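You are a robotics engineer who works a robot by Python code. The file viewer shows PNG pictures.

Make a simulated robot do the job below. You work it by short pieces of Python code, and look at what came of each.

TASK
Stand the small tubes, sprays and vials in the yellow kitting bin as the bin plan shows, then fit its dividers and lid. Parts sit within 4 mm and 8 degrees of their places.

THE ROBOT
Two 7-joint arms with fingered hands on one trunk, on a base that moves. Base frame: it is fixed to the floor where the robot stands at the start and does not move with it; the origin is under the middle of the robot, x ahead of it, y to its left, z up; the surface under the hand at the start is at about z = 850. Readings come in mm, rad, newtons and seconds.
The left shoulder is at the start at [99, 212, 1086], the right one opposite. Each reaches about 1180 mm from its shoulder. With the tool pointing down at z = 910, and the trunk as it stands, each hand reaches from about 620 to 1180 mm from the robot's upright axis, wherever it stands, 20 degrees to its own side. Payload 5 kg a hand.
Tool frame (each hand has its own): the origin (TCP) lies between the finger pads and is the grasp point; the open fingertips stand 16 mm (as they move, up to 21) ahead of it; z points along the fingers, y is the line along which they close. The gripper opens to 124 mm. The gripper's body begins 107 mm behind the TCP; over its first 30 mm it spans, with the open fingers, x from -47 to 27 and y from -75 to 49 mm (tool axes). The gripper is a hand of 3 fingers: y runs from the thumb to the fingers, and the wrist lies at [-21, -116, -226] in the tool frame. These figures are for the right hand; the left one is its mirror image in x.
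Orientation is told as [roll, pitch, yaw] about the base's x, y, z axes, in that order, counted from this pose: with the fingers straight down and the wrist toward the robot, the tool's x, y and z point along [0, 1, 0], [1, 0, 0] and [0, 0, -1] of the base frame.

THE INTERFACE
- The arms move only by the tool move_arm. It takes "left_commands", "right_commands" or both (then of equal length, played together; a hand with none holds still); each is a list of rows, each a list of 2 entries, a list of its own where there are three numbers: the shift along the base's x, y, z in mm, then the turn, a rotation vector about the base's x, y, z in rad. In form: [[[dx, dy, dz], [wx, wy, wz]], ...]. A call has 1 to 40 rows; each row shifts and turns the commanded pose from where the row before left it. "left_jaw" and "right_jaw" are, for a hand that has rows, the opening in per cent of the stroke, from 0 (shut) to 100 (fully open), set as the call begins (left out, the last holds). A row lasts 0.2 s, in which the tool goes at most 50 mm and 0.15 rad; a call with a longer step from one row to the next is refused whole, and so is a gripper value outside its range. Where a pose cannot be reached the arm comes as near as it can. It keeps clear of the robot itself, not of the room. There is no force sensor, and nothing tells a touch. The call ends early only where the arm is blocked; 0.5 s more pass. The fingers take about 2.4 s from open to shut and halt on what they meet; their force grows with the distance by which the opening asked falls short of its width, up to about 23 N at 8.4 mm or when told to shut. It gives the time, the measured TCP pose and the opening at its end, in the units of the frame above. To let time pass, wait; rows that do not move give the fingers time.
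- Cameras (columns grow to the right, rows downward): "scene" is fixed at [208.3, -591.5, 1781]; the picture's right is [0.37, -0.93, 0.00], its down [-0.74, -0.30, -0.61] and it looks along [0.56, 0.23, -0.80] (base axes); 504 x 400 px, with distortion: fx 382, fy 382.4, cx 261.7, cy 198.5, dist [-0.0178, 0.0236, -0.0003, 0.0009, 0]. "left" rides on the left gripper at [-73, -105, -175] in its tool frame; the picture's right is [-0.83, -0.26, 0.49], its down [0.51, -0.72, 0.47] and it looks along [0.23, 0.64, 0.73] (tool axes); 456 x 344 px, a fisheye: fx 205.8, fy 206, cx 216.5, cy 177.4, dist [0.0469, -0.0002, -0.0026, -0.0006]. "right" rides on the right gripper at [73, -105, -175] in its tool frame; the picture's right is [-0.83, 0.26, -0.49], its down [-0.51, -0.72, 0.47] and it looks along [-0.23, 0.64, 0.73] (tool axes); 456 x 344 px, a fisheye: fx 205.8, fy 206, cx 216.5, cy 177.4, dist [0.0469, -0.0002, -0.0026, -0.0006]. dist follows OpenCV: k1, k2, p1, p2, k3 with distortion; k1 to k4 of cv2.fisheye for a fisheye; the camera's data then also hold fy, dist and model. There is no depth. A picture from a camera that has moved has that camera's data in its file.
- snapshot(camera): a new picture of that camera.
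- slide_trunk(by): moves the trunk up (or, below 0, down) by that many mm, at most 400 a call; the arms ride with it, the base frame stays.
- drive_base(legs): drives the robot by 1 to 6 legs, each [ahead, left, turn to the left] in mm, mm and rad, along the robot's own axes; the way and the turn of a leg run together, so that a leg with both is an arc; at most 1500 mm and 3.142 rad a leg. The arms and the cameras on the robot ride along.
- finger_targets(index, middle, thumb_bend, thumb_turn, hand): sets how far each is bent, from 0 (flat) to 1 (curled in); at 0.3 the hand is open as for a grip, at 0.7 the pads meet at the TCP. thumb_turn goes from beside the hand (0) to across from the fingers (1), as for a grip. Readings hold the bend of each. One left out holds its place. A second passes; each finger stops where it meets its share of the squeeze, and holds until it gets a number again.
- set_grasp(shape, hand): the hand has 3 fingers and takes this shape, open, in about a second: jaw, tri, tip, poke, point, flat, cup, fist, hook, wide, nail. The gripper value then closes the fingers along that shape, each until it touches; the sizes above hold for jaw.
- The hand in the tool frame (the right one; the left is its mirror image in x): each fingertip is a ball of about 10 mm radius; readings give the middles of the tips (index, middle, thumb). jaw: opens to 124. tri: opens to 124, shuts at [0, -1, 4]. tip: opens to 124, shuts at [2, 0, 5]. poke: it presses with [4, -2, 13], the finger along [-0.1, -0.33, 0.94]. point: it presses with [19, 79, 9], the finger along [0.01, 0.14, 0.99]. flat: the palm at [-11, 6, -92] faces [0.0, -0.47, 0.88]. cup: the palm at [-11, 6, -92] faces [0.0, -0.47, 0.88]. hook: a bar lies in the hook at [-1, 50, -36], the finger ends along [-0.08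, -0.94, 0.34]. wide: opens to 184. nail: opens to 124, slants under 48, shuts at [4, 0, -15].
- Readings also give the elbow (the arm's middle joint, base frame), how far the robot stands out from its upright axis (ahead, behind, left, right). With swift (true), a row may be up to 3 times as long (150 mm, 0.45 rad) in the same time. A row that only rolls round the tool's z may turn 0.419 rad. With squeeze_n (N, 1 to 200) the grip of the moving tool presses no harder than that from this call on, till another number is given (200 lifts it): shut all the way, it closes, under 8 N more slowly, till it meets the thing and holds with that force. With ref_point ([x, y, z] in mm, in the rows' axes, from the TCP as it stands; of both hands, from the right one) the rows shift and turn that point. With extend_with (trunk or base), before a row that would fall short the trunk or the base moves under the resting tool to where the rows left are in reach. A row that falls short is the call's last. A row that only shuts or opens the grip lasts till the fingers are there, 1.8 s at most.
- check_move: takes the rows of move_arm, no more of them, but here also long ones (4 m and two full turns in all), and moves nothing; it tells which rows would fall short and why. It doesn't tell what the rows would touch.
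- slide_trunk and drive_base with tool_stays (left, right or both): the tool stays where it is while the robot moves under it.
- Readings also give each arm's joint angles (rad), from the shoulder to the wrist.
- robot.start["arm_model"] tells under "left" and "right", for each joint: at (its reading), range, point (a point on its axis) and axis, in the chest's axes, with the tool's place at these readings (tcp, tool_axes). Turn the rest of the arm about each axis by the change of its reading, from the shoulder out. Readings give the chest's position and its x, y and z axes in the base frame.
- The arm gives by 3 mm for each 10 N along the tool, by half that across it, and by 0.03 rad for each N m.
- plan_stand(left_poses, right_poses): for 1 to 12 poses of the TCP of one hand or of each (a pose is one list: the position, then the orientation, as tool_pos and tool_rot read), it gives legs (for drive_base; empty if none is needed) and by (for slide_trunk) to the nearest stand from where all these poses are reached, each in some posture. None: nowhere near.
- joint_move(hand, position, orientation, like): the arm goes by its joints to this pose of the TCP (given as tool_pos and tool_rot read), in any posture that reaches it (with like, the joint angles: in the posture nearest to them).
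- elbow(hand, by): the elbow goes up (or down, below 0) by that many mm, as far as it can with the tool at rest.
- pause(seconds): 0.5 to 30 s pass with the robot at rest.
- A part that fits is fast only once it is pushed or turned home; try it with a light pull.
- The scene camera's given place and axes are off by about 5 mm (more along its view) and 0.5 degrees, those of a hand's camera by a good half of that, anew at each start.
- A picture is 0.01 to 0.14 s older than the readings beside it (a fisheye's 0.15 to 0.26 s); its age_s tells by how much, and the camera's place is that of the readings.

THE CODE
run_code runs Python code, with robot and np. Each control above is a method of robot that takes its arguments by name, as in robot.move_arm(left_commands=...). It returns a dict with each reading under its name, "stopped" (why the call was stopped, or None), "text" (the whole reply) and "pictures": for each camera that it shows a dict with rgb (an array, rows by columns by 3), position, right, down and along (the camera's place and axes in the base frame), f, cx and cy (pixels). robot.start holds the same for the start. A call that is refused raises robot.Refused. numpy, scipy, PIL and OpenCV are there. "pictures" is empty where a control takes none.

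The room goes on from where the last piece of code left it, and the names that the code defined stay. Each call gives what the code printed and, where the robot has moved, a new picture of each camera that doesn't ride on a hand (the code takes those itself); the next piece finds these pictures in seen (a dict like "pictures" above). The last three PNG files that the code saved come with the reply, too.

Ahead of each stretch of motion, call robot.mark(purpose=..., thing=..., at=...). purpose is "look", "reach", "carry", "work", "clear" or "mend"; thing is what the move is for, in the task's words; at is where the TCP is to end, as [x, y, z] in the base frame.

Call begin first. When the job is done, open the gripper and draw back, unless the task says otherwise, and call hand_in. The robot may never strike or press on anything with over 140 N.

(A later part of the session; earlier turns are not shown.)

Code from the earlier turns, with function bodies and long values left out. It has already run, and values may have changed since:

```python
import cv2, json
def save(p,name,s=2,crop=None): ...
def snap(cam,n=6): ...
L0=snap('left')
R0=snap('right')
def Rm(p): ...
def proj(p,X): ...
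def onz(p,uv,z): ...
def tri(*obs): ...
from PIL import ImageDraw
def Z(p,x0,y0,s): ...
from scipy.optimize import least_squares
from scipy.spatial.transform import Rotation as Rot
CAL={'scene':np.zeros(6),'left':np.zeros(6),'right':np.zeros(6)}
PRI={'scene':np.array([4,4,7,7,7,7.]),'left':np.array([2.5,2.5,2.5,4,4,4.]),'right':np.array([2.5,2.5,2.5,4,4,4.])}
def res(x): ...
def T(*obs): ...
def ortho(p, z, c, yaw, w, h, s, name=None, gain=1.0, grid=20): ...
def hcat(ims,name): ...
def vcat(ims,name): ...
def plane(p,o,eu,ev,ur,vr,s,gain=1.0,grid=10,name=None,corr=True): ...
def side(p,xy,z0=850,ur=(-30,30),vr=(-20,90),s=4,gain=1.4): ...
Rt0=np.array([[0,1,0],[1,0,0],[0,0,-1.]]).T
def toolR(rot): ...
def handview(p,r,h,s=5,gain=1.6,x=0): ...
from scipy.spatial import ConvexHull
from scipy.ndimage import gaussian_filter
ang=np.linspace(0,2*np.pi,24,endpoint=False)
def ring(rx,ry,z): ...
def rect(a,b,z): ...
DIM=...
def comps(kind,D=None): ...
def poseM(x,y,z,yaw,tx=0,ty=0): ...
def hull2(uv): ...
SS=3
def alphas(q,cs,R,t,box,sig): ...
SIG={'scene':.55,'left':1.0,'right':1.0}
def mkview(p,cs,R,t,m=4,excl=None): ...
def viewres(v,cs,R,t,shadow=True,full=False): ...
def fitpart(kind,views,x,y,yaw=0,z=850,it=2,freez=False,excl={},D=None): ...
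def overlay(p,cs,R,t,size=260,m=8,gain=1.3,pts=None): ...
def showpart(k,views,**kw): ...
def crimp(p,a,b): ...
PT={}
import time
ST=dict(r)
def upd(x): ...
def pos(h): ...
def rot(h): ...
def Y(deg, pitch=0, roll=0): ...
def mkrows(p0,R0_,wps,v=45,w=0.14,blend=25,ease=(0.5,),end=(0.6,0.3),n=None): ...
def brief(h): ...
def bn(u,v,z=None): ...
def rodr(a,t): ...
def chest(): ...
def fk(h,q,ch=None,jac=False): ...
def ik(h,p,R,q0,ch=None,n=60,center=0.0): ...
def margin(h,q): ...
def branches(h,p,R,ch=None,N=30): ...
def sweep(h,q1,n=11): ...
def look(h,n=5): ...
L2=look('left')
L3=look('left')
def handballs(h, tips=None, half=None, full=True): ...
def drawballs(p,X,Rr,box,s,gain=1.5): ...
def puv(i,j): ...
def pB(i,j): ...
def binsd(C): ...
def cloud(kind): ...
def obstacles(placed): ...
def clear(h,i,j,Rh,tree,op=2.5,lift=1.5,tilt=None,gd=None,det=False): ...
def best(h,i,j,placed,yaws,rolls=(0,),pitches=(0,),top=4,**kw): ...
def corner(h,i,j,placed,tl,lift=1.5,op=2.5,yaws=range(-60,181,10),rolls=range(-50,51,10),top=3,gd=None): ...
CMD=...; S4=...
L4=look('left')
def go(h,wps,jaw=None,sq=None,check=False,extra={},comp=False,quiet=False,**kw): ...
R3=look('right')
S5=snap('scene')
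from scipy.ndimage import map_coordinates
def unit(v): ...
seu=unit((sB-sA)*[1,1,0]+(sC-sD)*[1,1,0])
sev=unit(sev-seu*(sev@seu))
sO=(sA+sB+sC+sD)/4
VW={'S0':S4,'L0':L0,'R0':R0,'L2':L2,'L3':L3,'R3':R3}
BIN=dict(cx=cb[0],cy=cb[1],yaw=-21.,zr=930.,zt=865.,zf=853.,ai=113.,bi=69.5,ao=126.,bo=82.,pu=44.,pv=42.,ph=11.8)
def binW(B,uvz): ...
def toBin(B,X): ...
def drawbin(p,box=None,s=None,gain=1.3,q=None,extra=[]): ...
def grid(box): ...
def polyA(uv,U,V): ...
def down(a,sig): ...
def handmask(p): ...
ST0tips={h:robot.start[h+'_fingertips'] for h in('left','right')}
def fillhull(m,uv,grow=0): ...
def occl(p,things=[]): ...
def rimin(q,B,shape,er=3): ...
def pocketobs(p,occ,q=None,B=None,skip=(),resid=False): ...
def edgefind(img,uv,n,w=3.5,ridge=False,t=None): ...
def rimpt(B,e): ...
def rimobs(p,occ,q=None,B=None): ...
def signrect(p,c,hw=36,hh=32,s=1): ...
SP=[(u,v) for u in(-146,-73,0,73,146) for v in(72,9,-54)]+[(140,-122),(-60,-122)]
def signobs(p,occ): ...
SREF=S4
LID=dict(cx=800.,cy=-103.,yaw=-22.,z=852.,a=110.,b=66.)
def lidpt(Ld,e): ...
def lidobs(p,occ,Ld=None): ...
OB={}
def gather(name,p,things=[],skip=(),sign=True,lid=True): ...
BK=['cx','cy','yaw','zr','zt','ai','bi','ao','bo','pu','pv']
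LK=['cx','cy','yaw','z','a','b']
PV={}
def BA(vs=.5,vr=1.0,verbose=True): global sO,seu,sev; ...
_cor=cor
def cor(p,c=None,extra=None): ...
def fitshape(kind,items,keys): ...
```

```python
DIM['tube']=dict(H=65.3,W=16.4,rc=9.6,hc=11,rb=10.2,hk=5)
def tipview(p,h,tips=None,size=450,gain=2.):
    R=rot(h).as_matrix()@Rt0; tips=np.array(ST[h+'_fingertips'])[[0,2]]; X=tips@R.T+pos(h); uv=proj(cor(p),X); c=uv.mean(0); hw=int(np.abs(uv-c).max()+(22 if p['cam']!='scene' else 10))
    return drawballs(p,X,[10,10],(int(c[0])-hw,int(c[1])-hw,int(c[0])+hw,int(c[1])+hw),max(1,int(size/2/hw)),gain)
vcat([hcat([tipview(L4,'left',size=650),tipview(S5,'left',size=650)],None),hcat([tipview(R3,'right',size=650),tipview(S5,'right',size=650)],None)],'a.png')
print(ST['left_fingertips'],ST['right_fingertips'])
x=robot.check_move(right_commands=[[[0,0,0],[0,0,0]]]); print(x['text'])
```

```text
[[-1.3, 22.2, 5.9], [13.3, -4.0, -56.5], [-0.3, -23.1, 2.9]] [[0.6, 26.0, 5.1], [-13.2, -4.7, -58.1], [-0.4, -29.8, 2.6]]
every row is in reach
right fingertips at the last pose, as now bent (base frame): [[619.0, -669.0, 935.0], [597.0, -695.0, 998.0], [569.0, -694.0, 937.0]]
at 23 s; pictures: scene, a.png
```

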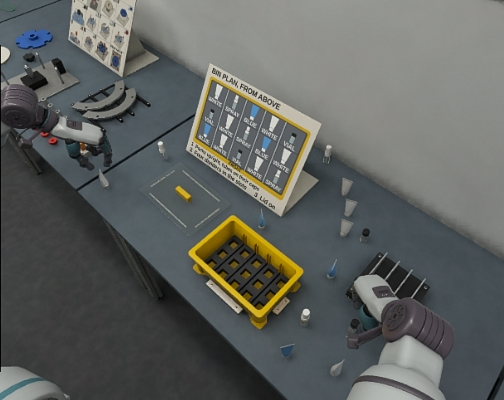

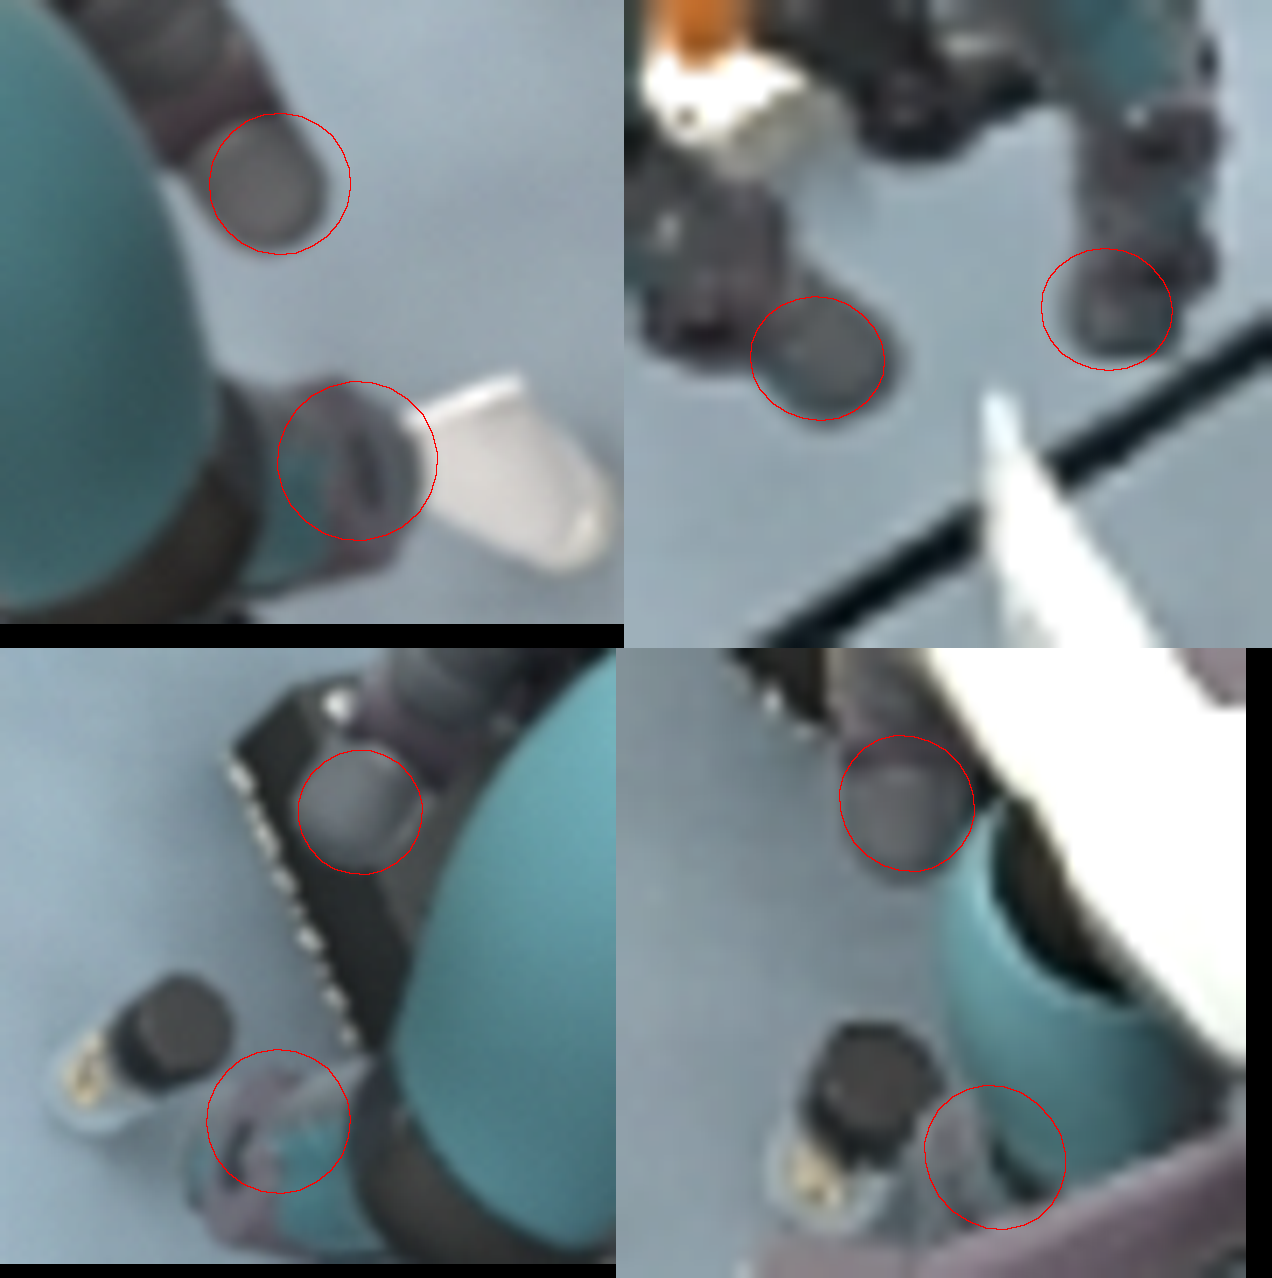

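```python
G={'right':np.array([1.0,-.6,4.]),'left':np.array([-1.0,-.6,4.])}
def tcp(h,g,q): return np.array(g,float)-q.as_matrix()@Rt0@G[h]
def hold(h,n=1,jaw=None,sq=None):
    a={h+'_commands':[[[0,0,0],[0,0,0]]]*n}
    if jaw is not None: a[h+'_jaw']=jaw
    if sq is not None: a['squeeze_n']=sq
    x=upd(robot.move_arm(**a)); brief(h); print('   err',(pos(h)-CMD[h][0]).round(1)); return x
a=PT['v2']; q=Y(25); t=tcp('right',[a[0],a[1],887],q)
robot.mark(purpose='reach',thing='vial',at=t.tolist())
go('right',[(t+[0,0,28],q),(t,q)],v=20)
R4=look('right')
print(fitpart('v',[R4],a[0],a[1],excl={id(R4):handmask(R4)}))
tipview(R4,'right',size=900).save('a.png')
```

```text
right t 24.3 [593.1, -678.3, 890.3] [ 0.   0.3 25.1] gap 39.7 tips [[1.3, 29.7, 4.7], [-13.3, -5.6, -55.9], [-0.6, -31.0, 2.9]] q [1.258, 1.826, -0.775, 1.681, 2.152, -0.88, -0.675] elb [62.6, -682.6, 1177.4]  
   err [-0.2  1.3 -0.7] [-0.12  0.26  0.1 ]
(array([ 591.97563863, -679.60870554,    0.        ,  850.        ]), np.float64(4.781685748994902))
at 24 s; pictures: scene, a.png
```

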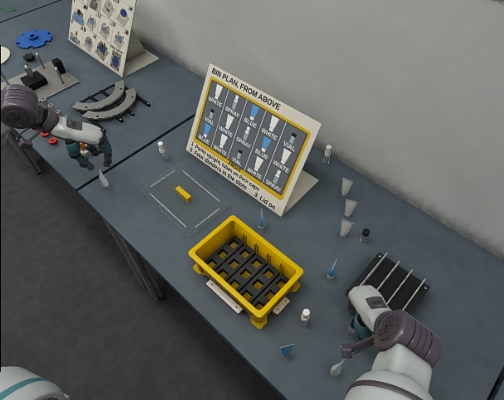

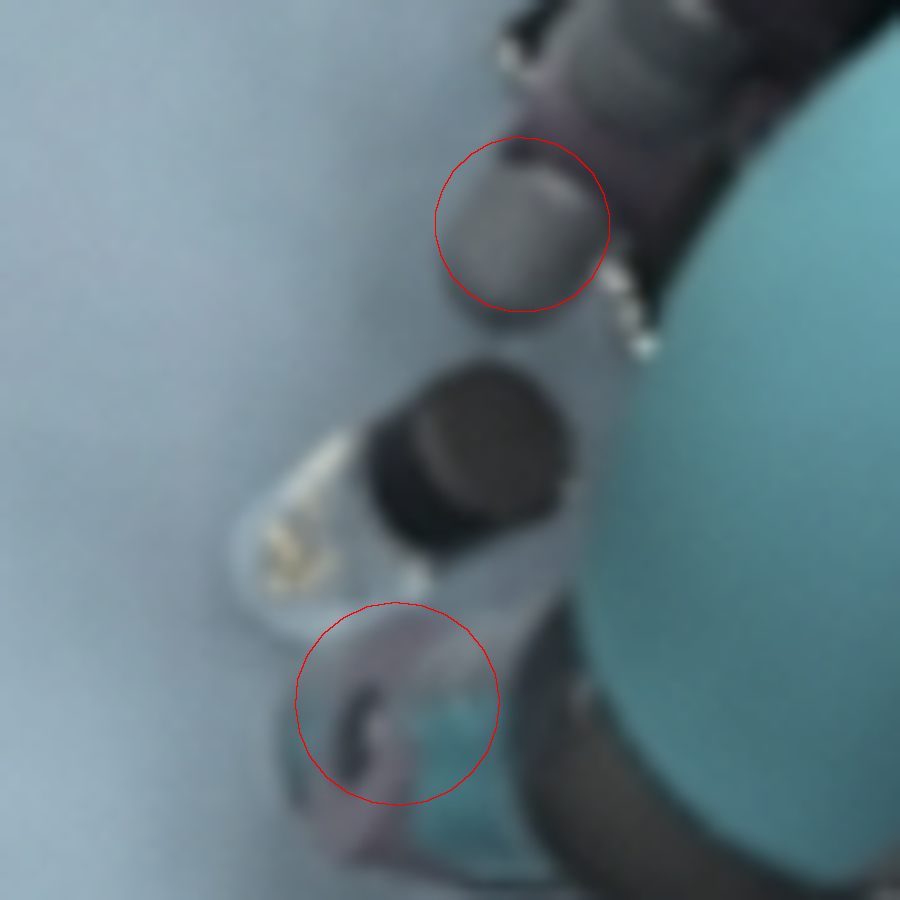

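```python
def nudge(h,d,jaw=None,sq=None,n=0):
    a={h+'_commands':[[list(map(float,d)),[0,0,0]]]+[[[0,0,0],[0,0,0]]]*n}
    if jaw is not None: a[h+'_jaw']=jaw
    if sq is not None: a['squeeze_n']=sq
    x=upd(robot.move_arm(**a)); CMD[h]=(CMD[h][0]+d,CMD[h][1]); brief(h); print('   err',(pos(h)-CMD[h][0]).round(1),x['stopped']); return x
t=tcp('right',[592.0,-679.5,887],rot('right')); d=t-pos('right'); print(d)
nudge('right',d,jaw=0,sq=8,n=6)
R5=look('right')
print(fitpart('v',[R5],a[0],a[1],excl={id(R5):handmask(R5)}))
tipview(R5,'right',size=900).save('a.png')
```

```text
[-0.11440468 -1.8426449   0.69695001]
right t 26.2 [594.0, -681.3, 890.9] [ 0.   0.3 25.1] gap 17.6 tips [[2.8, 15.7, 5.5], [-13.1, -3.7, -62.9], [0.4, -18.7, 3.1]] q [1.26, 1.826, -0.773, 1.676, 2.154, -0.883, -0.681] elb [62.6, -682.6, 1177.4]  
   err [ 0.8  0.2 -0.8] None
(array([ 590.67992737, -679.72187198,    0.        ,  850.        ]), np.float64(5.612545692049921))
at 26 s; pictures: scene, a.png
```

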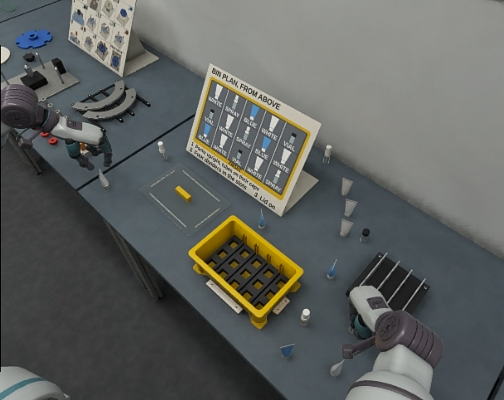

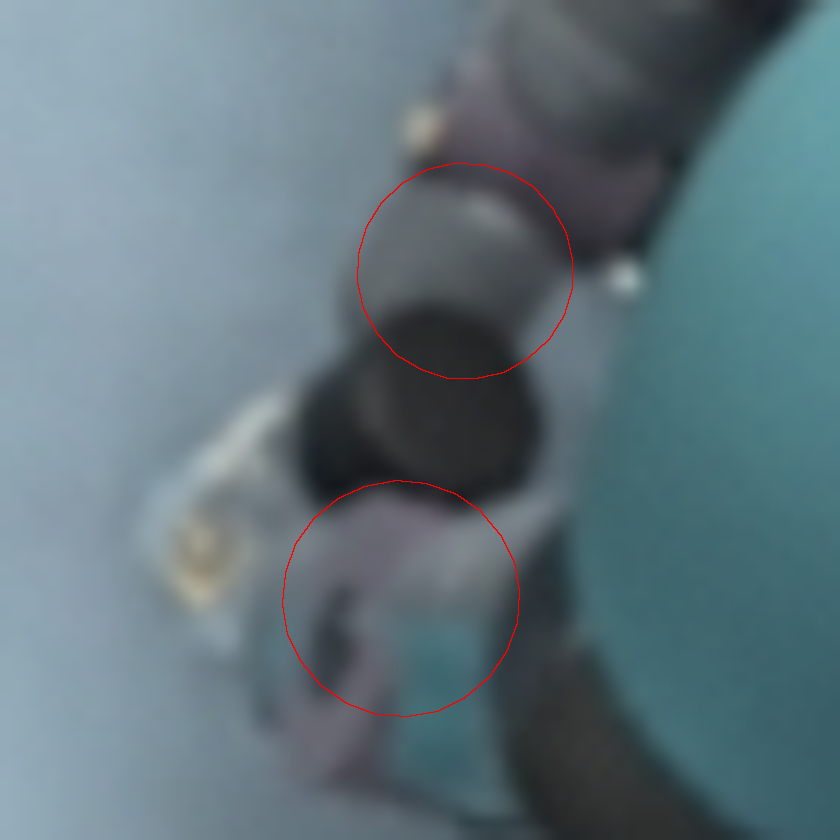

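```python
def RT(h): return rot(h).as_matrix()@Rt0
def inhand(h,R,t): return RT(h).T@R, RT(h).T@(t-pos(h))
def pocket(i,j,z=None): return binW(BIN,[(j-2)*BIN['pu'],(1-i)*BIN['pv'],BIN['zf'] if z is None else z])[0]
HELD={'right':inhand('right',*poseM(592.0,-679.5,850,0))}
def tcpfor(h,base,q): return np.array(base,float)-q.as_matrix()@Rt0@HELD[h][1]
print(HELD['right'][1])
q=Y(BIN['yaw']+90); p0=CMD['right'][0]; t=tcpfor('right',pocket(2,2,948),q)
robot.mark(purpose='carry',thing='vial',at=tcpfor('right',pocket(2,2),q).tolist())
go('right',[(p0+[0,0,40],None),(p0+[0,20,105],Y(30)),(t+[-5,-15,8],q),(t,q)],v=40)
R6=look('right'); S6=snap('scene'); save(R6,'a.png',3); tipview(R6,'right',size=900).save('b.png')
```

```text
[ 2.47834134 -0.84325882 40.90472758]
right t 29.1 [587.4, -367.8, 989.4] [-0.1 -0.1 68.9] gap 17.5 tips [[2.8, 15.7, 5.5], [-13.2, -3.0, -69.8], [0.4, -18.7, 3.1]] q [1.426, 1.323, -0.384, 2.009, 1.95, -1.482, -0.553] elb [215.2, -670.4, 1019.7]  
   err [0.5 1.  0.5] [ 0.01 -0.13 -0.43]
at 29 s; pictures: scene, a.png, b.png
```

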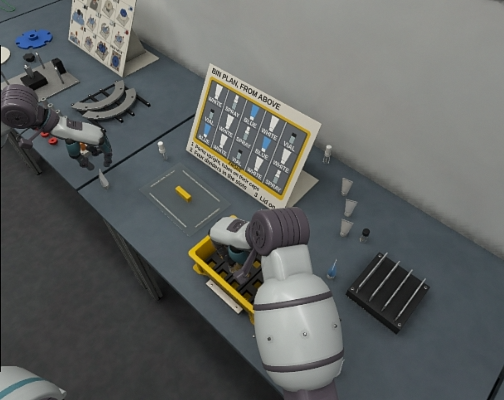

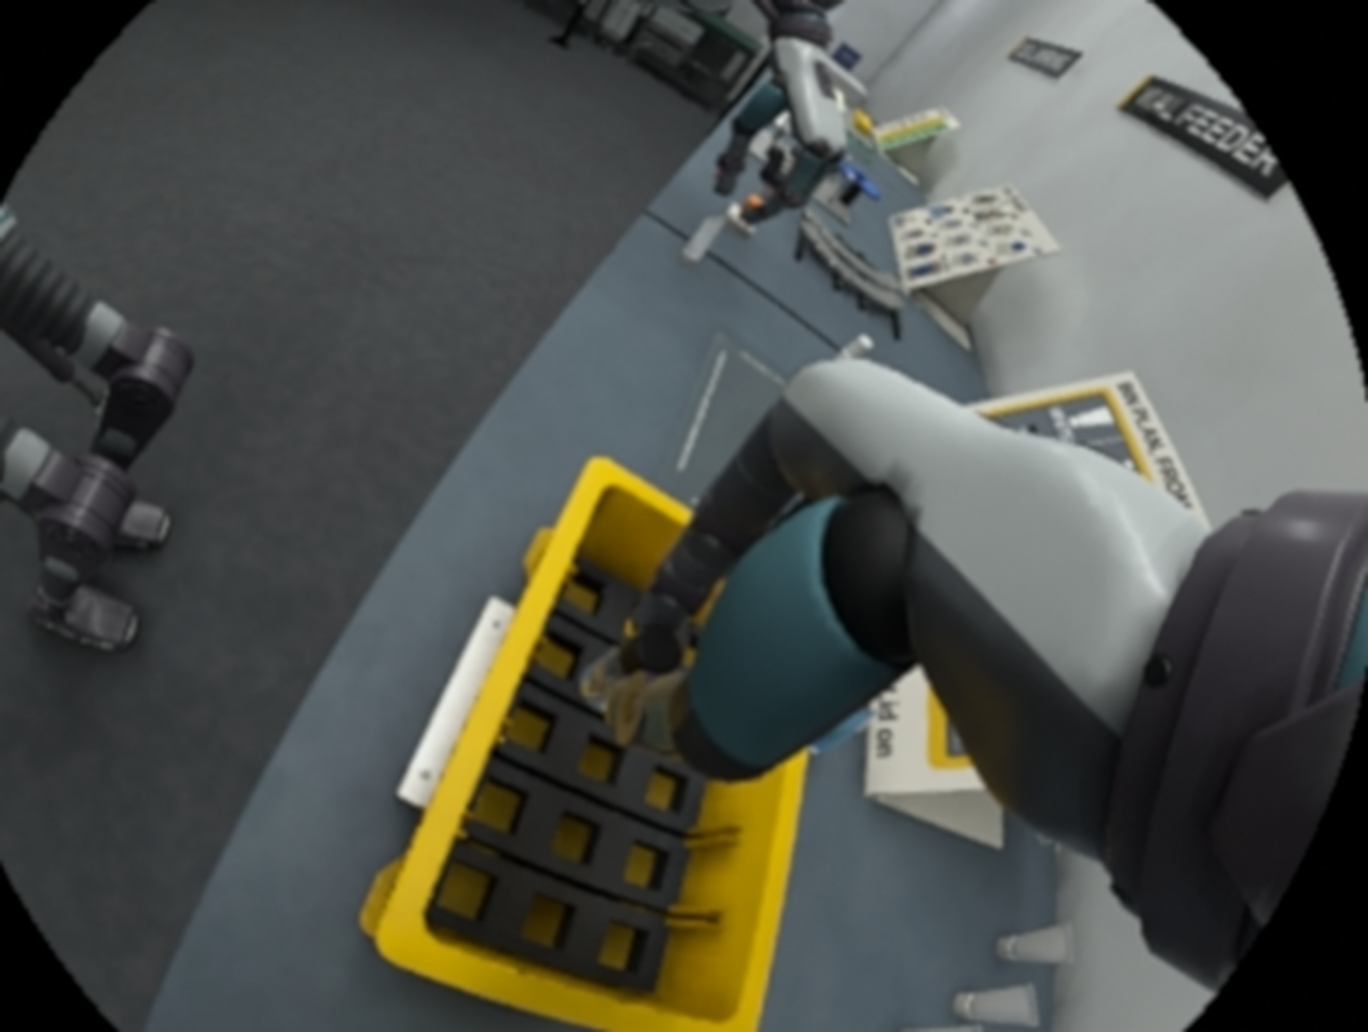

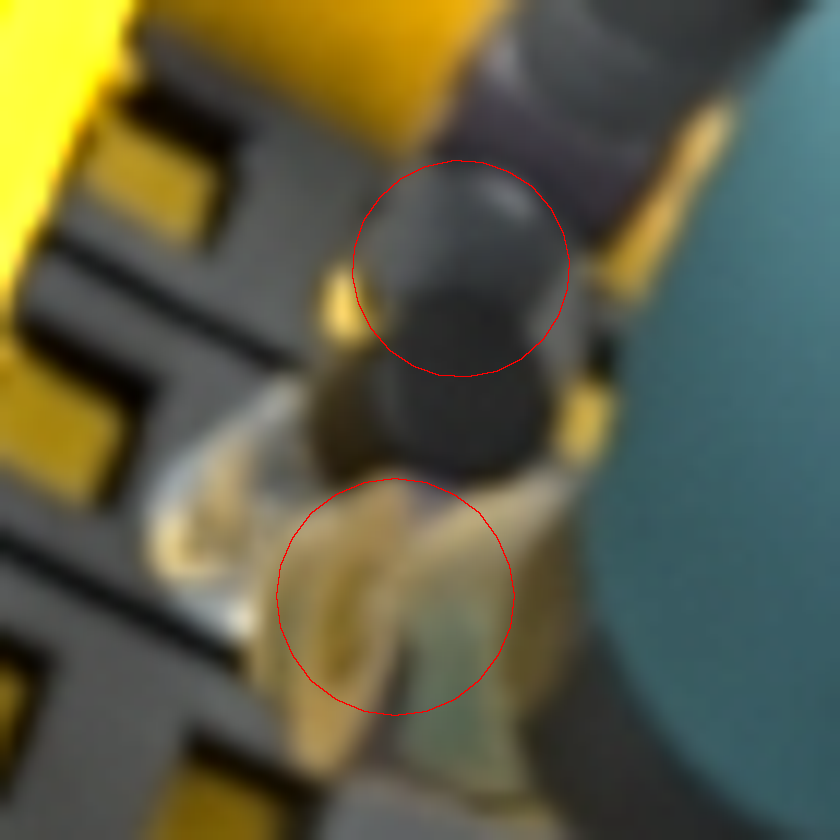

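```python
def heldW(h,p=None):
    if p is None: R=RT(h); t=pos(h)
    else: R=p['tool'][1].as_matrix()@Rt0; t=p['tool'][0]
    return R@HELD[h][0], t+R@HELD[h][1]
def heldpts(h,kind,p=None): R,t=heldW(h,p); return np.vstack(comps(kind))@R.T+t
R6['name']='R6'; R4['name']='R4'
gather('R6',R6,things=[heldpts('right','v',R6)],sign=False); gather('R4',R4,sign=False,lid=False); BA()
hcat([overlay(p,comps('v'),*heldW('right',p),size=700,gain=2) for p in(R5,R6)],'a.png')
drawbin(R6,s=6).save('b.png')
```

```text
R6 {'pk': 9, 'rim': 45, 'sg': 0, 'lid': 9}
R4 {'pk': 9, 'rim': 39, 'sg': 0, 'lid': 0}
scene [ 3.2  0.3  2.5 10.2  2.2 -1.8] +- [2.4 2.6 2.4 2.3 2.3 1.8] bias -0.06
left [-1.3  4.4 -1.7 -3.7  2.9  0.3] +- [1.5 1.6 2.  1.6 1.9 1.6] bias 0.1
right [-1.5  2.8 -2.4 -3.   1.4  2.4] +- [1.4 1.5 1.9 1.5 1.5 1.5] bias 0.07
S0 {'pk': 0.1, 'rim': 0.61, 'lid': 0.05, 'sg': 0.05} 
L0 {'pk': 0.09, 'rim': 0.16, 'lid': 0.17, 'sg': 0.05} [ 0.   0.2  0.1 -0.7  0.1  0.1]
R0 {'pk': 0.08, 'rim': 0.15, 'lid': 0.08, 'sg': 0.04} [-0.1 -0.3 -0.2  0.6 -0.1  0.2]
L2 {'pk': 0.24, 'rim': 0.2, 'lid': 0.08, 'sg': 0.06} [-0.3 -0.1 -0.3  0.7 -1.2  0. ]
L3 {'pk': 0.16, 'rim': 0.24, 'lid': 0.07, 'sg': 0.05} [ 0.2 -0.   0.1 -0.2  1.2 -0.1]
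R3 {'pk': 0.24, 'rim': 0.09, 'lid': 0.1, 'sg': 0.04} [-0.1  0.5  0.1 -0.7 -0.1 -0.3]
R6 {'pk': 0.21, 'rim': 0.76, 'lid': 0.15} [-0.2  0.6  0.4 -0.4  0.1  0. ]
R4 {'pk': 0.23, 'rim': 0.16} [ 0.4 -0.8 -0.4  0.3  0.1  0.2]
{'cx': 622.9, 'cy': -383.96, 'yaw': -20.73, 'zr': 929.43, 'zt': 864.46, 'zf': 851.96, 'ai': 113.34, 'bi': 69.45, 'ao': 126.8, 'bo': 82.14, 'pu': 44.27, 'pv': 42.41, 'ph': 11.25} [0.82 0.71 0.1  2.5  2.54]
{'cx': 795.81, 'cy': -101.6, 'yaw': -22.18, 'z': 850.85, 'a': 109.75, 'b': 65.62}
at 29 s; pictures: a.png, b.png
```

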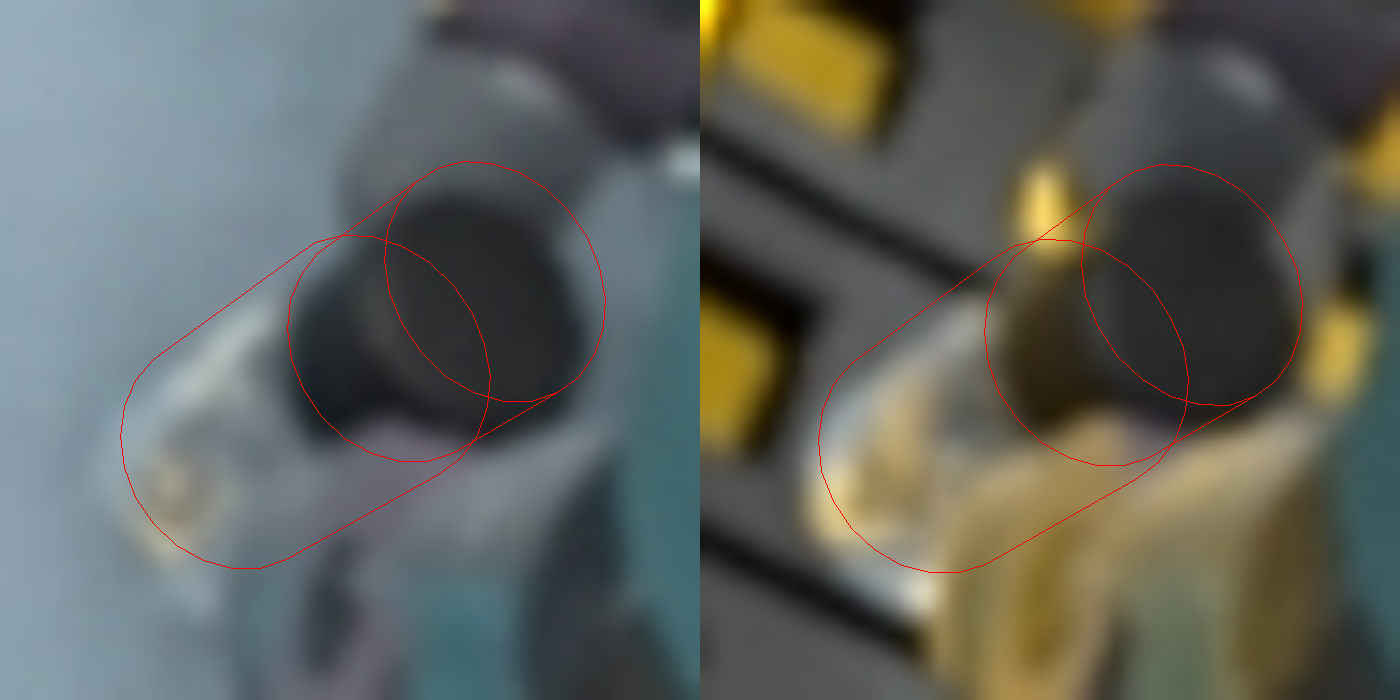

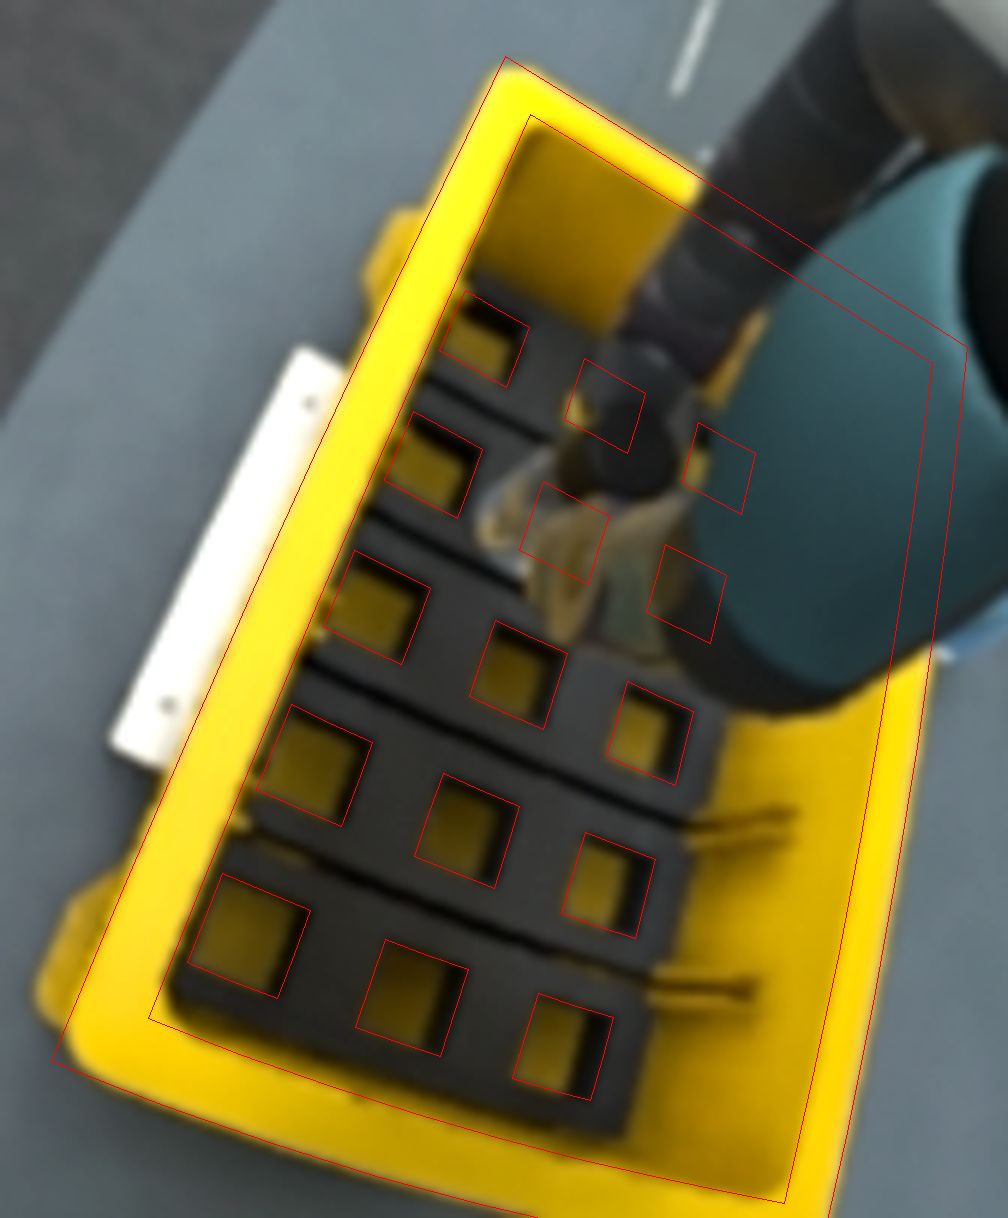

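```python
a4,e=fitpart('v',[R4],592,-679.5,excl={id(R4):handmask(R4)}); print(a4,e)
def planeZ(p,c,z,r_=22,s=12,gain=2.,yaw=0): return plane(p,[c[0],c[1],z],[np.sin(yaw),-np.cos(yaw),0],[np.cos(yaw),np.sin(yaw),0],(-r_,r_),(-r_,r_),s,gain,grid=5)
def toolplane(p,zt,c=(0,0),r_=20,s=11,gain=2.):
    R=p['tool'][1].as_matrix()@Rt0; return plane(p,p['tool'][0]+R@[0,0,zt],-R[:,0],R[:,1],(-r_,r_),(-r_,r_),s,gain,grid=5)
vcat([hcat([toolplane(p,40.9-43.4) for p in(R4,R5,R6)],None),hcat([toolplane(p,40.9) for p in(R4,R5,R6)],None)],'a.png')
print([ (p['tool'][1].as_matrix()@Rt0).T@(np.array([a4[0],a4[1],850])-p['tool'][0]) for p in (R4,R5)])
```

```text
[ 591.49131577 -680.2941789     0.          850.        ] 4.936638373741809
[array([-1.12364206, -2.1010886 , 40.31100929]), array([ 1.97487934, -1.64074856, 40.90871507])]
at 29 s; pictures: a.png
```

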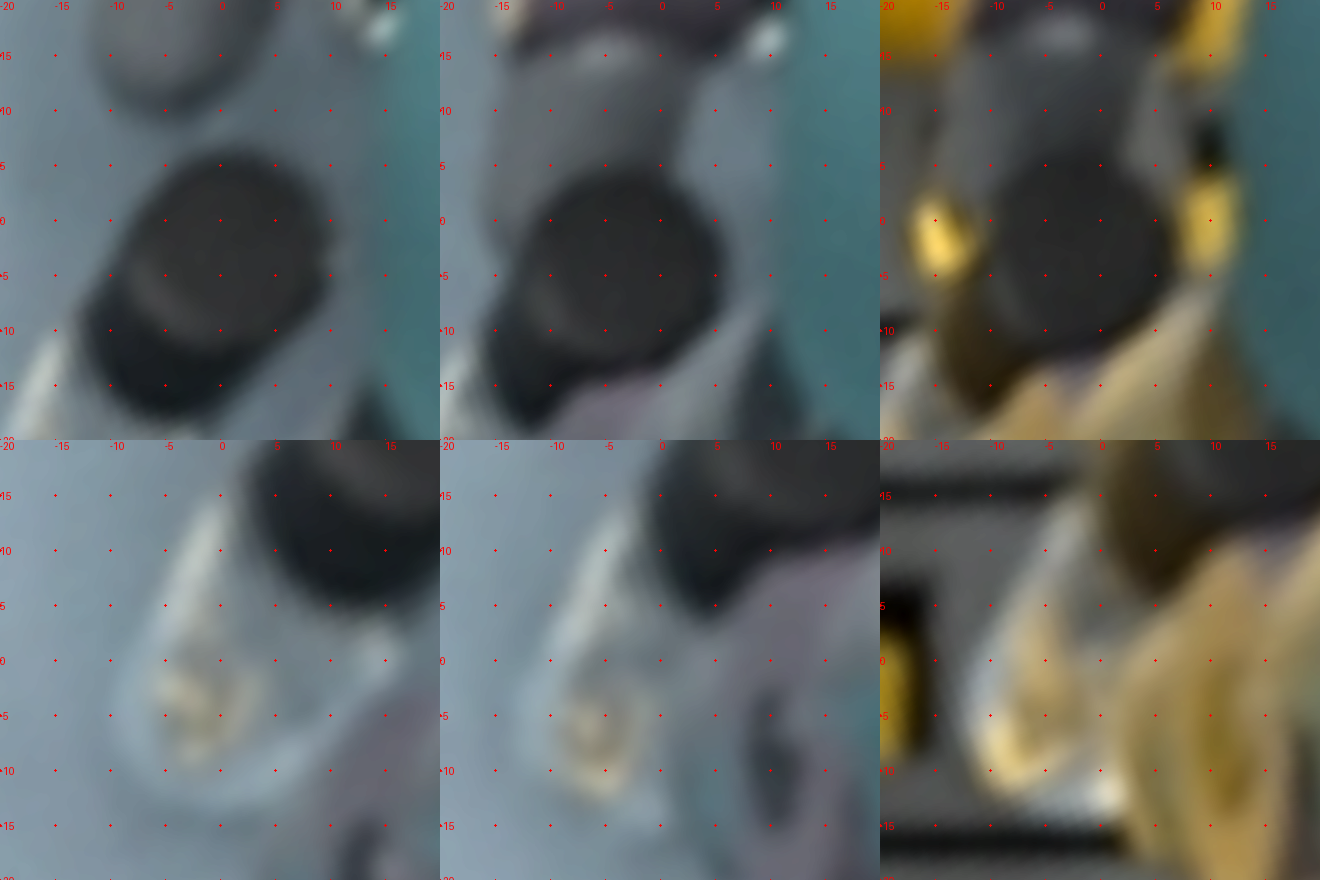

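```python
def track(p,things=[],skip=(),st=1.5,sr=1.5,it=2,verbose=True):
    # pose correction of one view from the bin alone
    e=np.zeros(6); occ=occl(p,things)
    for _ in range(it):
        q=_cor(p,None,e); pk=pocketobs(p,occ,q=q,skip=skip); rim=rimobs(p,occ,q=q); B=BIN
        Xp=binW(B,[[(j-2)*B['pu'],(1-i)*B['pv'],B['zt']] for (i,j),_,_ in pk]) if pk else None
        Xr=binW(B,[rimpt(B,a[0]) for a in rim]) if rim else None
        def f(x):
            q=_cor(p,None,x); r=[x/np.array([st]*3+[sr]*3)]
            if pk: r.append((proj(q,Xp)-[a[1] for a in pk]).ravel()/.25)
            if rim: r.append(((proj(q,Xr)-[a[1] for a in rim])*[a[2] for a in rim]).sum(1)/.5)
            return np.concatenate(r)
        s=least_squares(f,e,loss='soft_l1'); e=s.x
    p.setdefault('name','v%d'%id(p)); PV[p['name']]=e
    q0=_cor(p,None,np.zeros(6)); q1=_cor(p,None,e); dR=Rm(q1).T@Rm(q0)
    tp=q1['position']+dR@(p['tool'][0]-q0['position']); p['true']=(tp,Rot.from_matrix(dR)*p['tool'][1])
    if verbose: print('track pk',len(pk),'rim',len(rim),'rms',np.sqrt(np.mean(s.fun[6:]**2)).round(2),'tcp',tp.round(1),'minus read',(tp-p['tool'][0]).round(1),np.degrees(Rot.from_matrix(dR).as_rotvec()).round(2))
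    return tp
for p,c in((R3,[595.7,-681.1,940]),(R4,[593.3,-679.6,891]),(R5,[593.2,-681.45,891.7]),(R6,CMD['right'][0])):
    tp=track(p,things=[heldpts('right','v',p)] if p is R6 else []); print('   minus cmd',(tp-c).round(1))
```

```text
track pk 9 rim 51 rms 0.64 tcp [ 594.2 -681.   941. ] minus read [-0.5 -0.7 -0.1] [-0.1   0.07 -0.02]
   minus cmd [-1.5  0.1  1. ]
track pk 9 rim 38 rms 0.6 tcp [ 593.5 -678.1  891.4] minus read [0.4 0.2 1.1] [-0.01  0.01 -0.  ]
   minus cmd [0.2 1.5 0.4]
track pk 9 rim 38 rms 0.59 tcp [ 594.7 -682.   891.5] minus read [ 0.7 -0.7  0.6] [-0.06  0.03 -0.02]
   minus cmd [ 1.5 -0.5 -0.2]
track pk 9 rim 47 rms 1.33 tcp [ 587.6 -368.2  988.3] minus read [ 0.2 -0.4 -1.1] [-0.   -0.05  0.02]
   minus cmd [ 0.7  0.6 -0.6]
at 29 s; pictures: none, as the robot has not moved
```

```python
HELD['right']=(np.eye(3)@(RT('right').T),np.array([1.75,-3.65,40.9]))
HELD['right']=(np.diag([1.,-1,-1]),np.array([1.75,-3.65,40.9]))
q=Y(BIN['yaw']+90); t=tcpfor('right',pocket(2,2,BIN['zt']+5),q)
go('right',[(t+[0,0,40],q),(t,q)],v=25,end=(.6,.3,.15))
R7=look('right'); tp=track(R7,things=[heldpts('right','v',R7)],skip=[(2,2)])
def heldT(h,p):
    R=p['tool'][1].as_matrix()@Rt0; return R@HELD[h][0], p['tool'][0]+R@HELD[h][1]
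def heldTrue(h,p):
    R=p['true'][1].as_matrix()@Rt0; return R@HELD[h][0], p['true'][0]+R@HELD[h][1]
def binplane(p,i,j,z,r_=22,s=13,gain=2.,circ=None):
    c=pocket(i,j,z); y=np.radians(BIN['yaw']); im=plane(p,c,[np.sin(y),-np.cos(y),0],[np.cos(y),np.sin(y),0],(-r_,r_),(-r_,r_),s,gain,grid=5); d=ImageDraw.Draw(im)
    ph=BIN['ph']; d.rectangle([(r_-ph)*s,(r_-ph)*s,(r_+ph)*s,(r_+ph)*s],outline=(0,255,0))
    if circ is not None:
        o=toBin(BIN,circ[0])[0]-toBin(BIN,c)[0]; rr=circ[1]; d.ellipse([(r_+o[0]-rr)*s,(r_-o[1]-rr)*s,(r_+o[0]+rr)*s,(r_-o[1]+rr)*s],outline=(255,0,0))
    return im
R,b=heldTrue('right',R7); print(toBin(BIN,b)-toBin(BIN,pocket(2,2,BIN['zt'])))
hcat([binplane(R7,2,2,b[2],circ=(b,10.4)),binplane(R7,2,2,b[2]+43.4,circ=(b+R@[0,0,43.4],9.1))],'a.png'); drawbin(R7,s=5).save('b.png')
```

```text
right t 30.5 [587.3, -364.7, 910.1] [-0.1 -0.2 68.9] gap 16.4 tips [[2.8, 15.7, 5.5], [-13.2, -3.0, -69.8], [1.2, -18.8, 2.8]] q [1.236, 1.384, -0.394, 2.049, 1.915, -1.307, -0.642] elb [182.5, -679.0, 1020.3]  
   err [ 1.1  1.5 -0.3] [ 0.12 -0.17 -0.35]
track pk 4 rim 26 rms 2.07 tcp [ 586.5 -362.6  912.6] minus read [-0.8  2.1  2.5] [ 0.09 -0.07  0.05]
[[-3.67859715 -0.83784602  7.20042961]]
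at 31 s; pictures: scene, a.png, b.png
```

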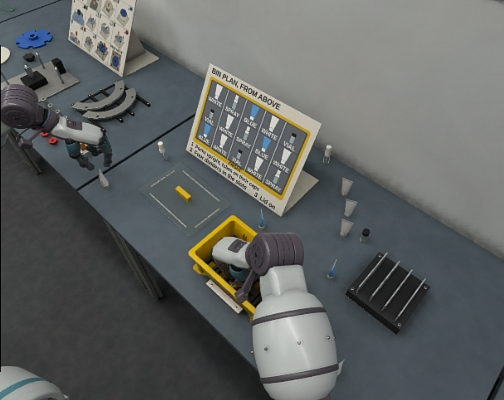

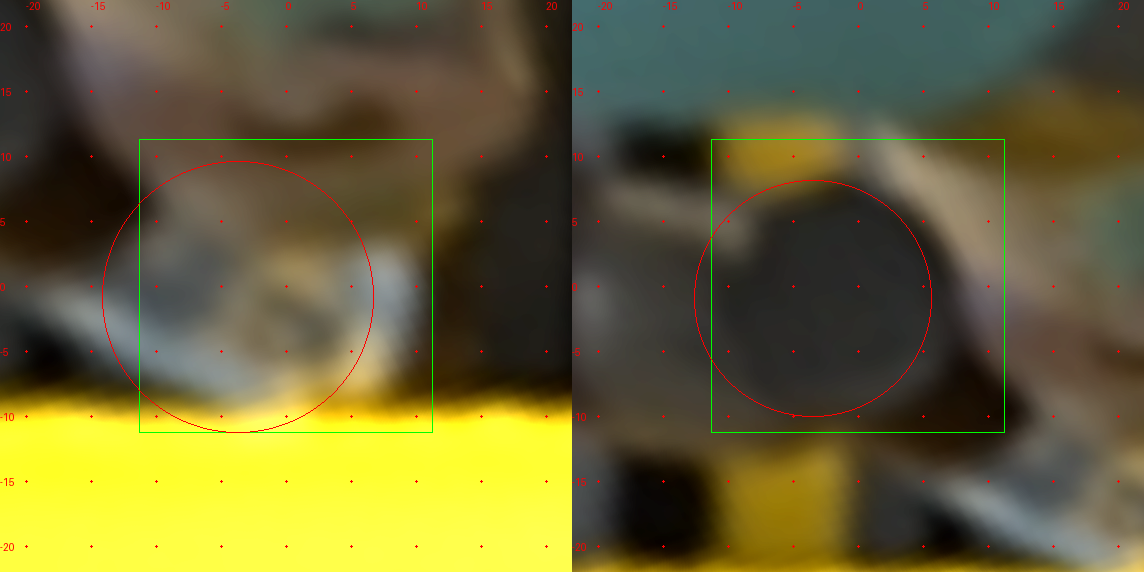

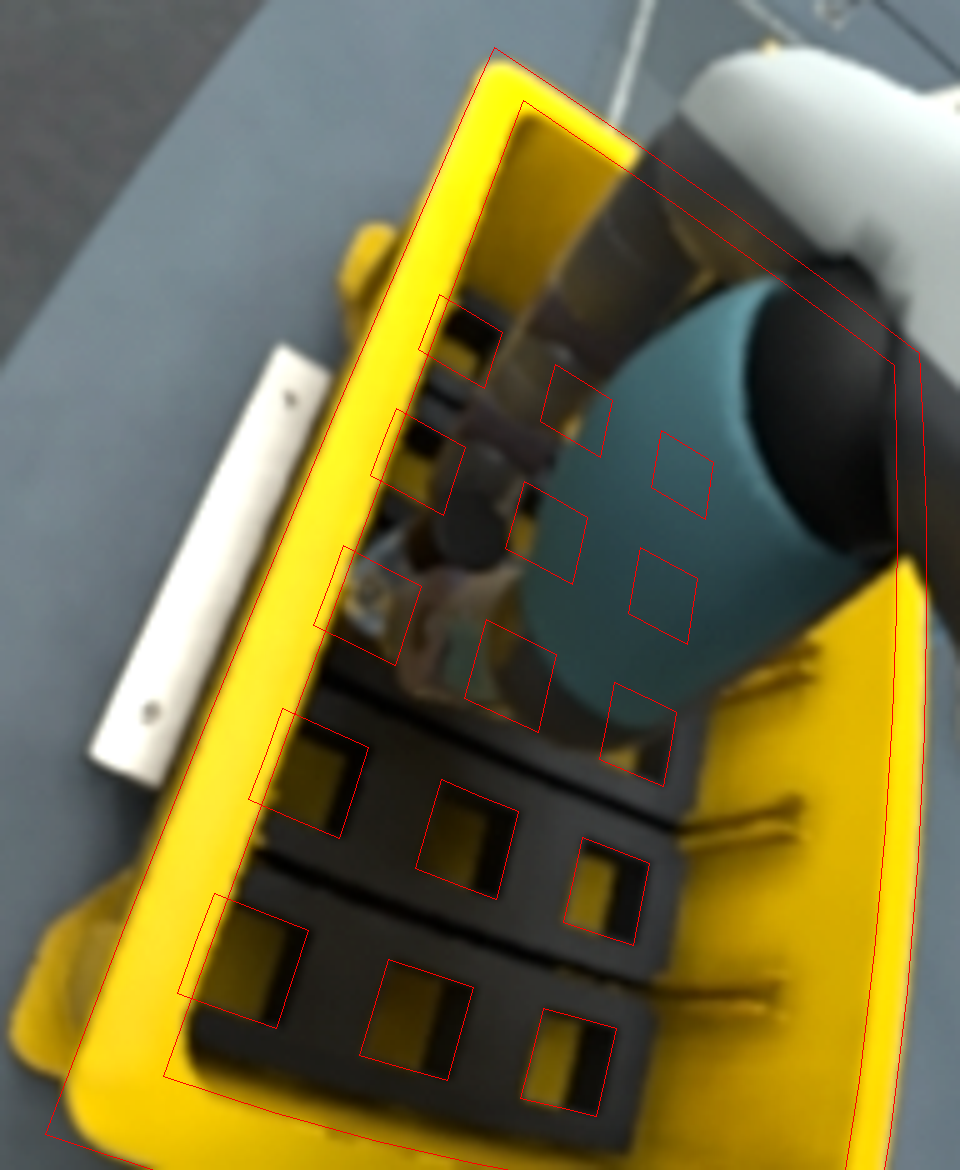

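```python
_rimobs=rimobs
def rimobs(p,occ,q=None,B=None):
    q=q or cor(p); B=B or BIN; cB=toBin(B,q['position'])[0]; out=[]
    for a in _rimobs(p,occ,q,B):
        kind,ax,sg,t=a[0]; X=rimpt(B,a[0]); s=sg*(cB[ax]-X[ax])/(cB[2]-X[2])
        if kind=='i' and -.25<s<.08: continue
        out.append(a)
    return out
tp=track(R7,things=[heldpts('right','v',R7)],skip=[(2,2)])
q_=cor(R7); occ=occl(R7,[heldpts('right','v',R7)])
for a in rimobs(R7,occ): print(a[0],((proj(q_,binW(BIN,rimpt(BIN,a[0])))[0]-a[1])@a[2]).round(2),end='; ')
for a in pocketobs(R7,occ): print(a[0],(proj(q_,pocket(*a[0],BIN['zt']))[0]-a[1]).round(2),a[2].round(1))
def toolplane(p,zt,c=(0,0),r_=20,s=11,gain=2.):
    R=p['tool'][1].as_matrix()@Rt0; return plane(_cor(p),p['tool'][0]+R@[0,0,zt],-R[:,0],R[:,1],(-r_,r_),(-r_,r_),s,gain,grid=5,corr=False)
vcat([hcat([toolplane(p,40.9-43.4,s=15,gain=2.5) for p in(R6,R7)],None),hcat([toolplane(p,40.9,s=15) for p in(R6,R7)],None)],'a.png')
```

```text
track pk 4 rim 23 rms 0.61 tcp [ 586.7 -362.3  912.4] minus read [-0.6  2.4  2.3] [ 0.02 -0.07 -0.  ]
('i', 0, -1, np.float64(-55.0)) 0.14; ('i', 1, -1, np.float64(-96.0)) -0.04; ('i', 1, -1, np.float64(-76.8)) -0.06; ('i', 1, -1, np.float64(-57.6)) 0.05; ('i', 1, -1, np.float64(-38.400000000000006)) 0.09; ('i', 1, -1, np.float64(-19.200000000000003)) 0.11; ('i', 1, -1, np.float64(0.0)) 0.06; ('i', 1, -1, np.float64(57.599999999999994)) 0.25; ('i', 1, -1, np.float64(76.79999999999998)) 0.33; ('i', 1, -1, np.float64(96.0)) 0.27; ('i', 1, 1, np.float64(0.0)) -0.26; ('i', 1, 1, np.float64(19.19999999999999)) 0.13; ('i', 1, 1, np.float64(38.400000000000006)) 0.18; ('i', 1, 1, np.float64(57.599999999999994)) -0.15; ('i', 1, 1, np.float64(76.79999999999998)) -0.41; ('i', 1, 1, np.float64(96.0)) -0.34; ('o', 0, -1, np.float64(-55.0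)) -0.47; ('o', 1, 1, np.float64(0.0)) 0.11; ('o', 1, 1, np.float64(19.19999999999999)) 0.04; ('o', 1, 1, np.float64(38.400000000000006)) 0.02; ('o', 1, 1, np.float64(57.599999999999994)) 0.06; ('o', 1, 1, np.float64(76.79999999999998)) 0.11; ('o', 1, 1, np.float64(96.0)) 0.17; (0, 3) [0.38 0.09] 4.3
(0, 4) [ 0.47 -0.12] 5.8
(1, 3) [0.15 0.24] 5.7
(1, 4) [0.03 0.04] 3.5
at 31 s; pictures: a.png
```

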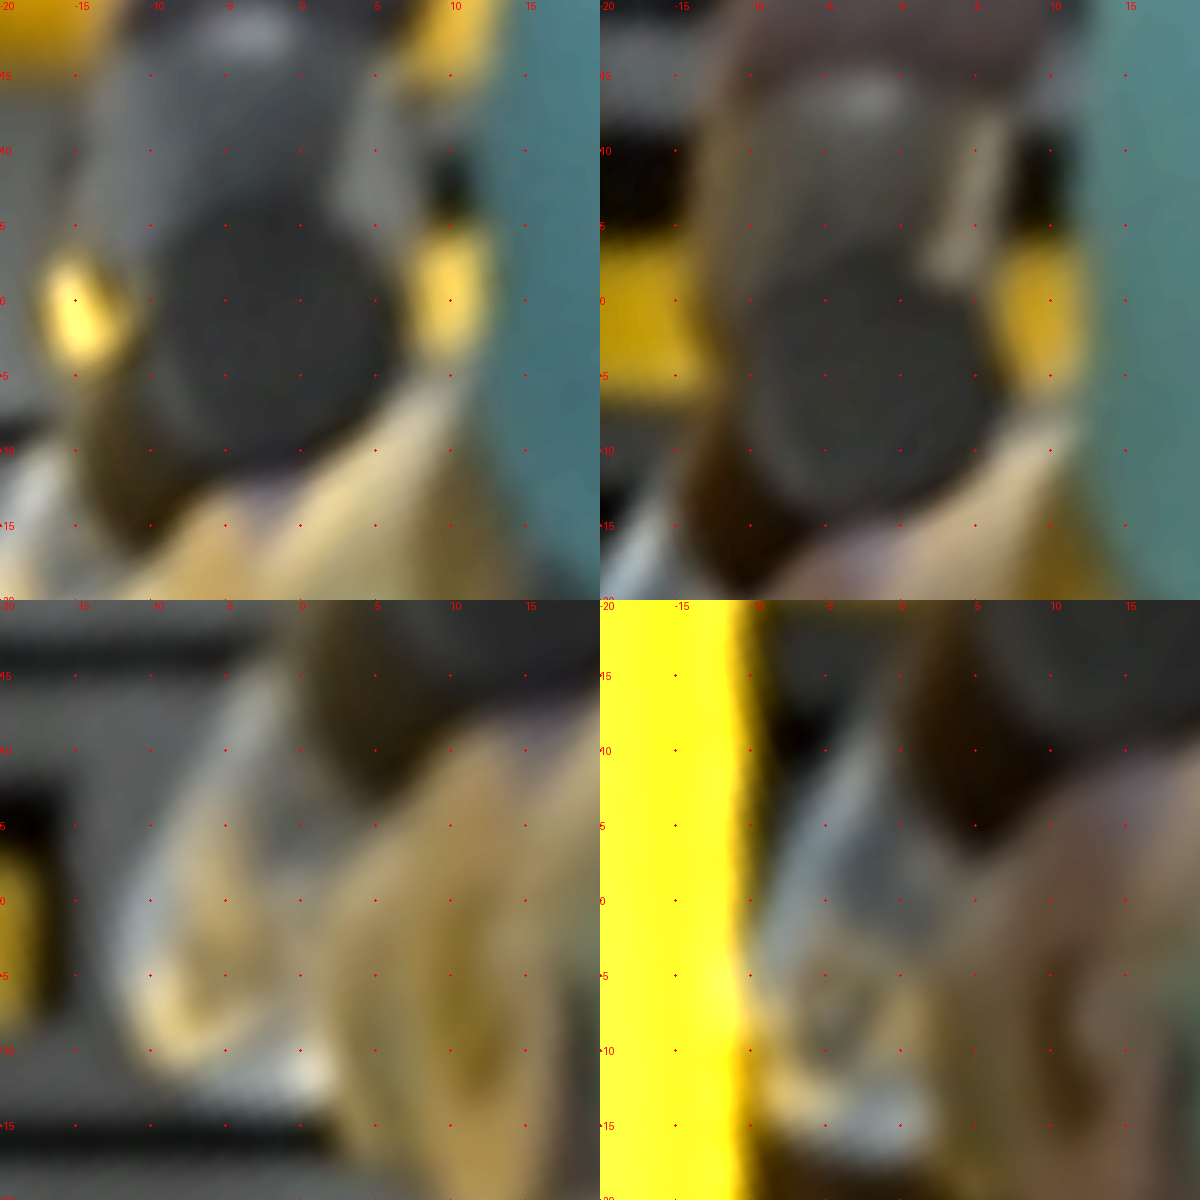

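```python
time.sleep(1.0)
R8=look('right'); x=robot.snapshot(camera='right'); print(x['text'],x['taken'])
print(R8['position'],R7['position'])
tp=track(R8,things=[heldpts('right','v',R8)],skip=[(2,2)])
vcat([hcat([toolplane(p,40.9-43.4,s=15,gain=2.5) for p in(R7,R8)],None),hcat([toolplane(p,40.9,s=15) for p in(R7,R8)],None)],'a.png')
```

```text
taken 
[ 481.6 -439.3 1081.9] [ 481.6 -439.3 1081.9]
track pk 4 rim 24 rms 0.6 tcp [ 586.7 -362.3  912.3] minus read [-0.6  2.4  2.2] [ 0.02 -0.07 -0.  ]
at 31 s; pictures: a.png
```

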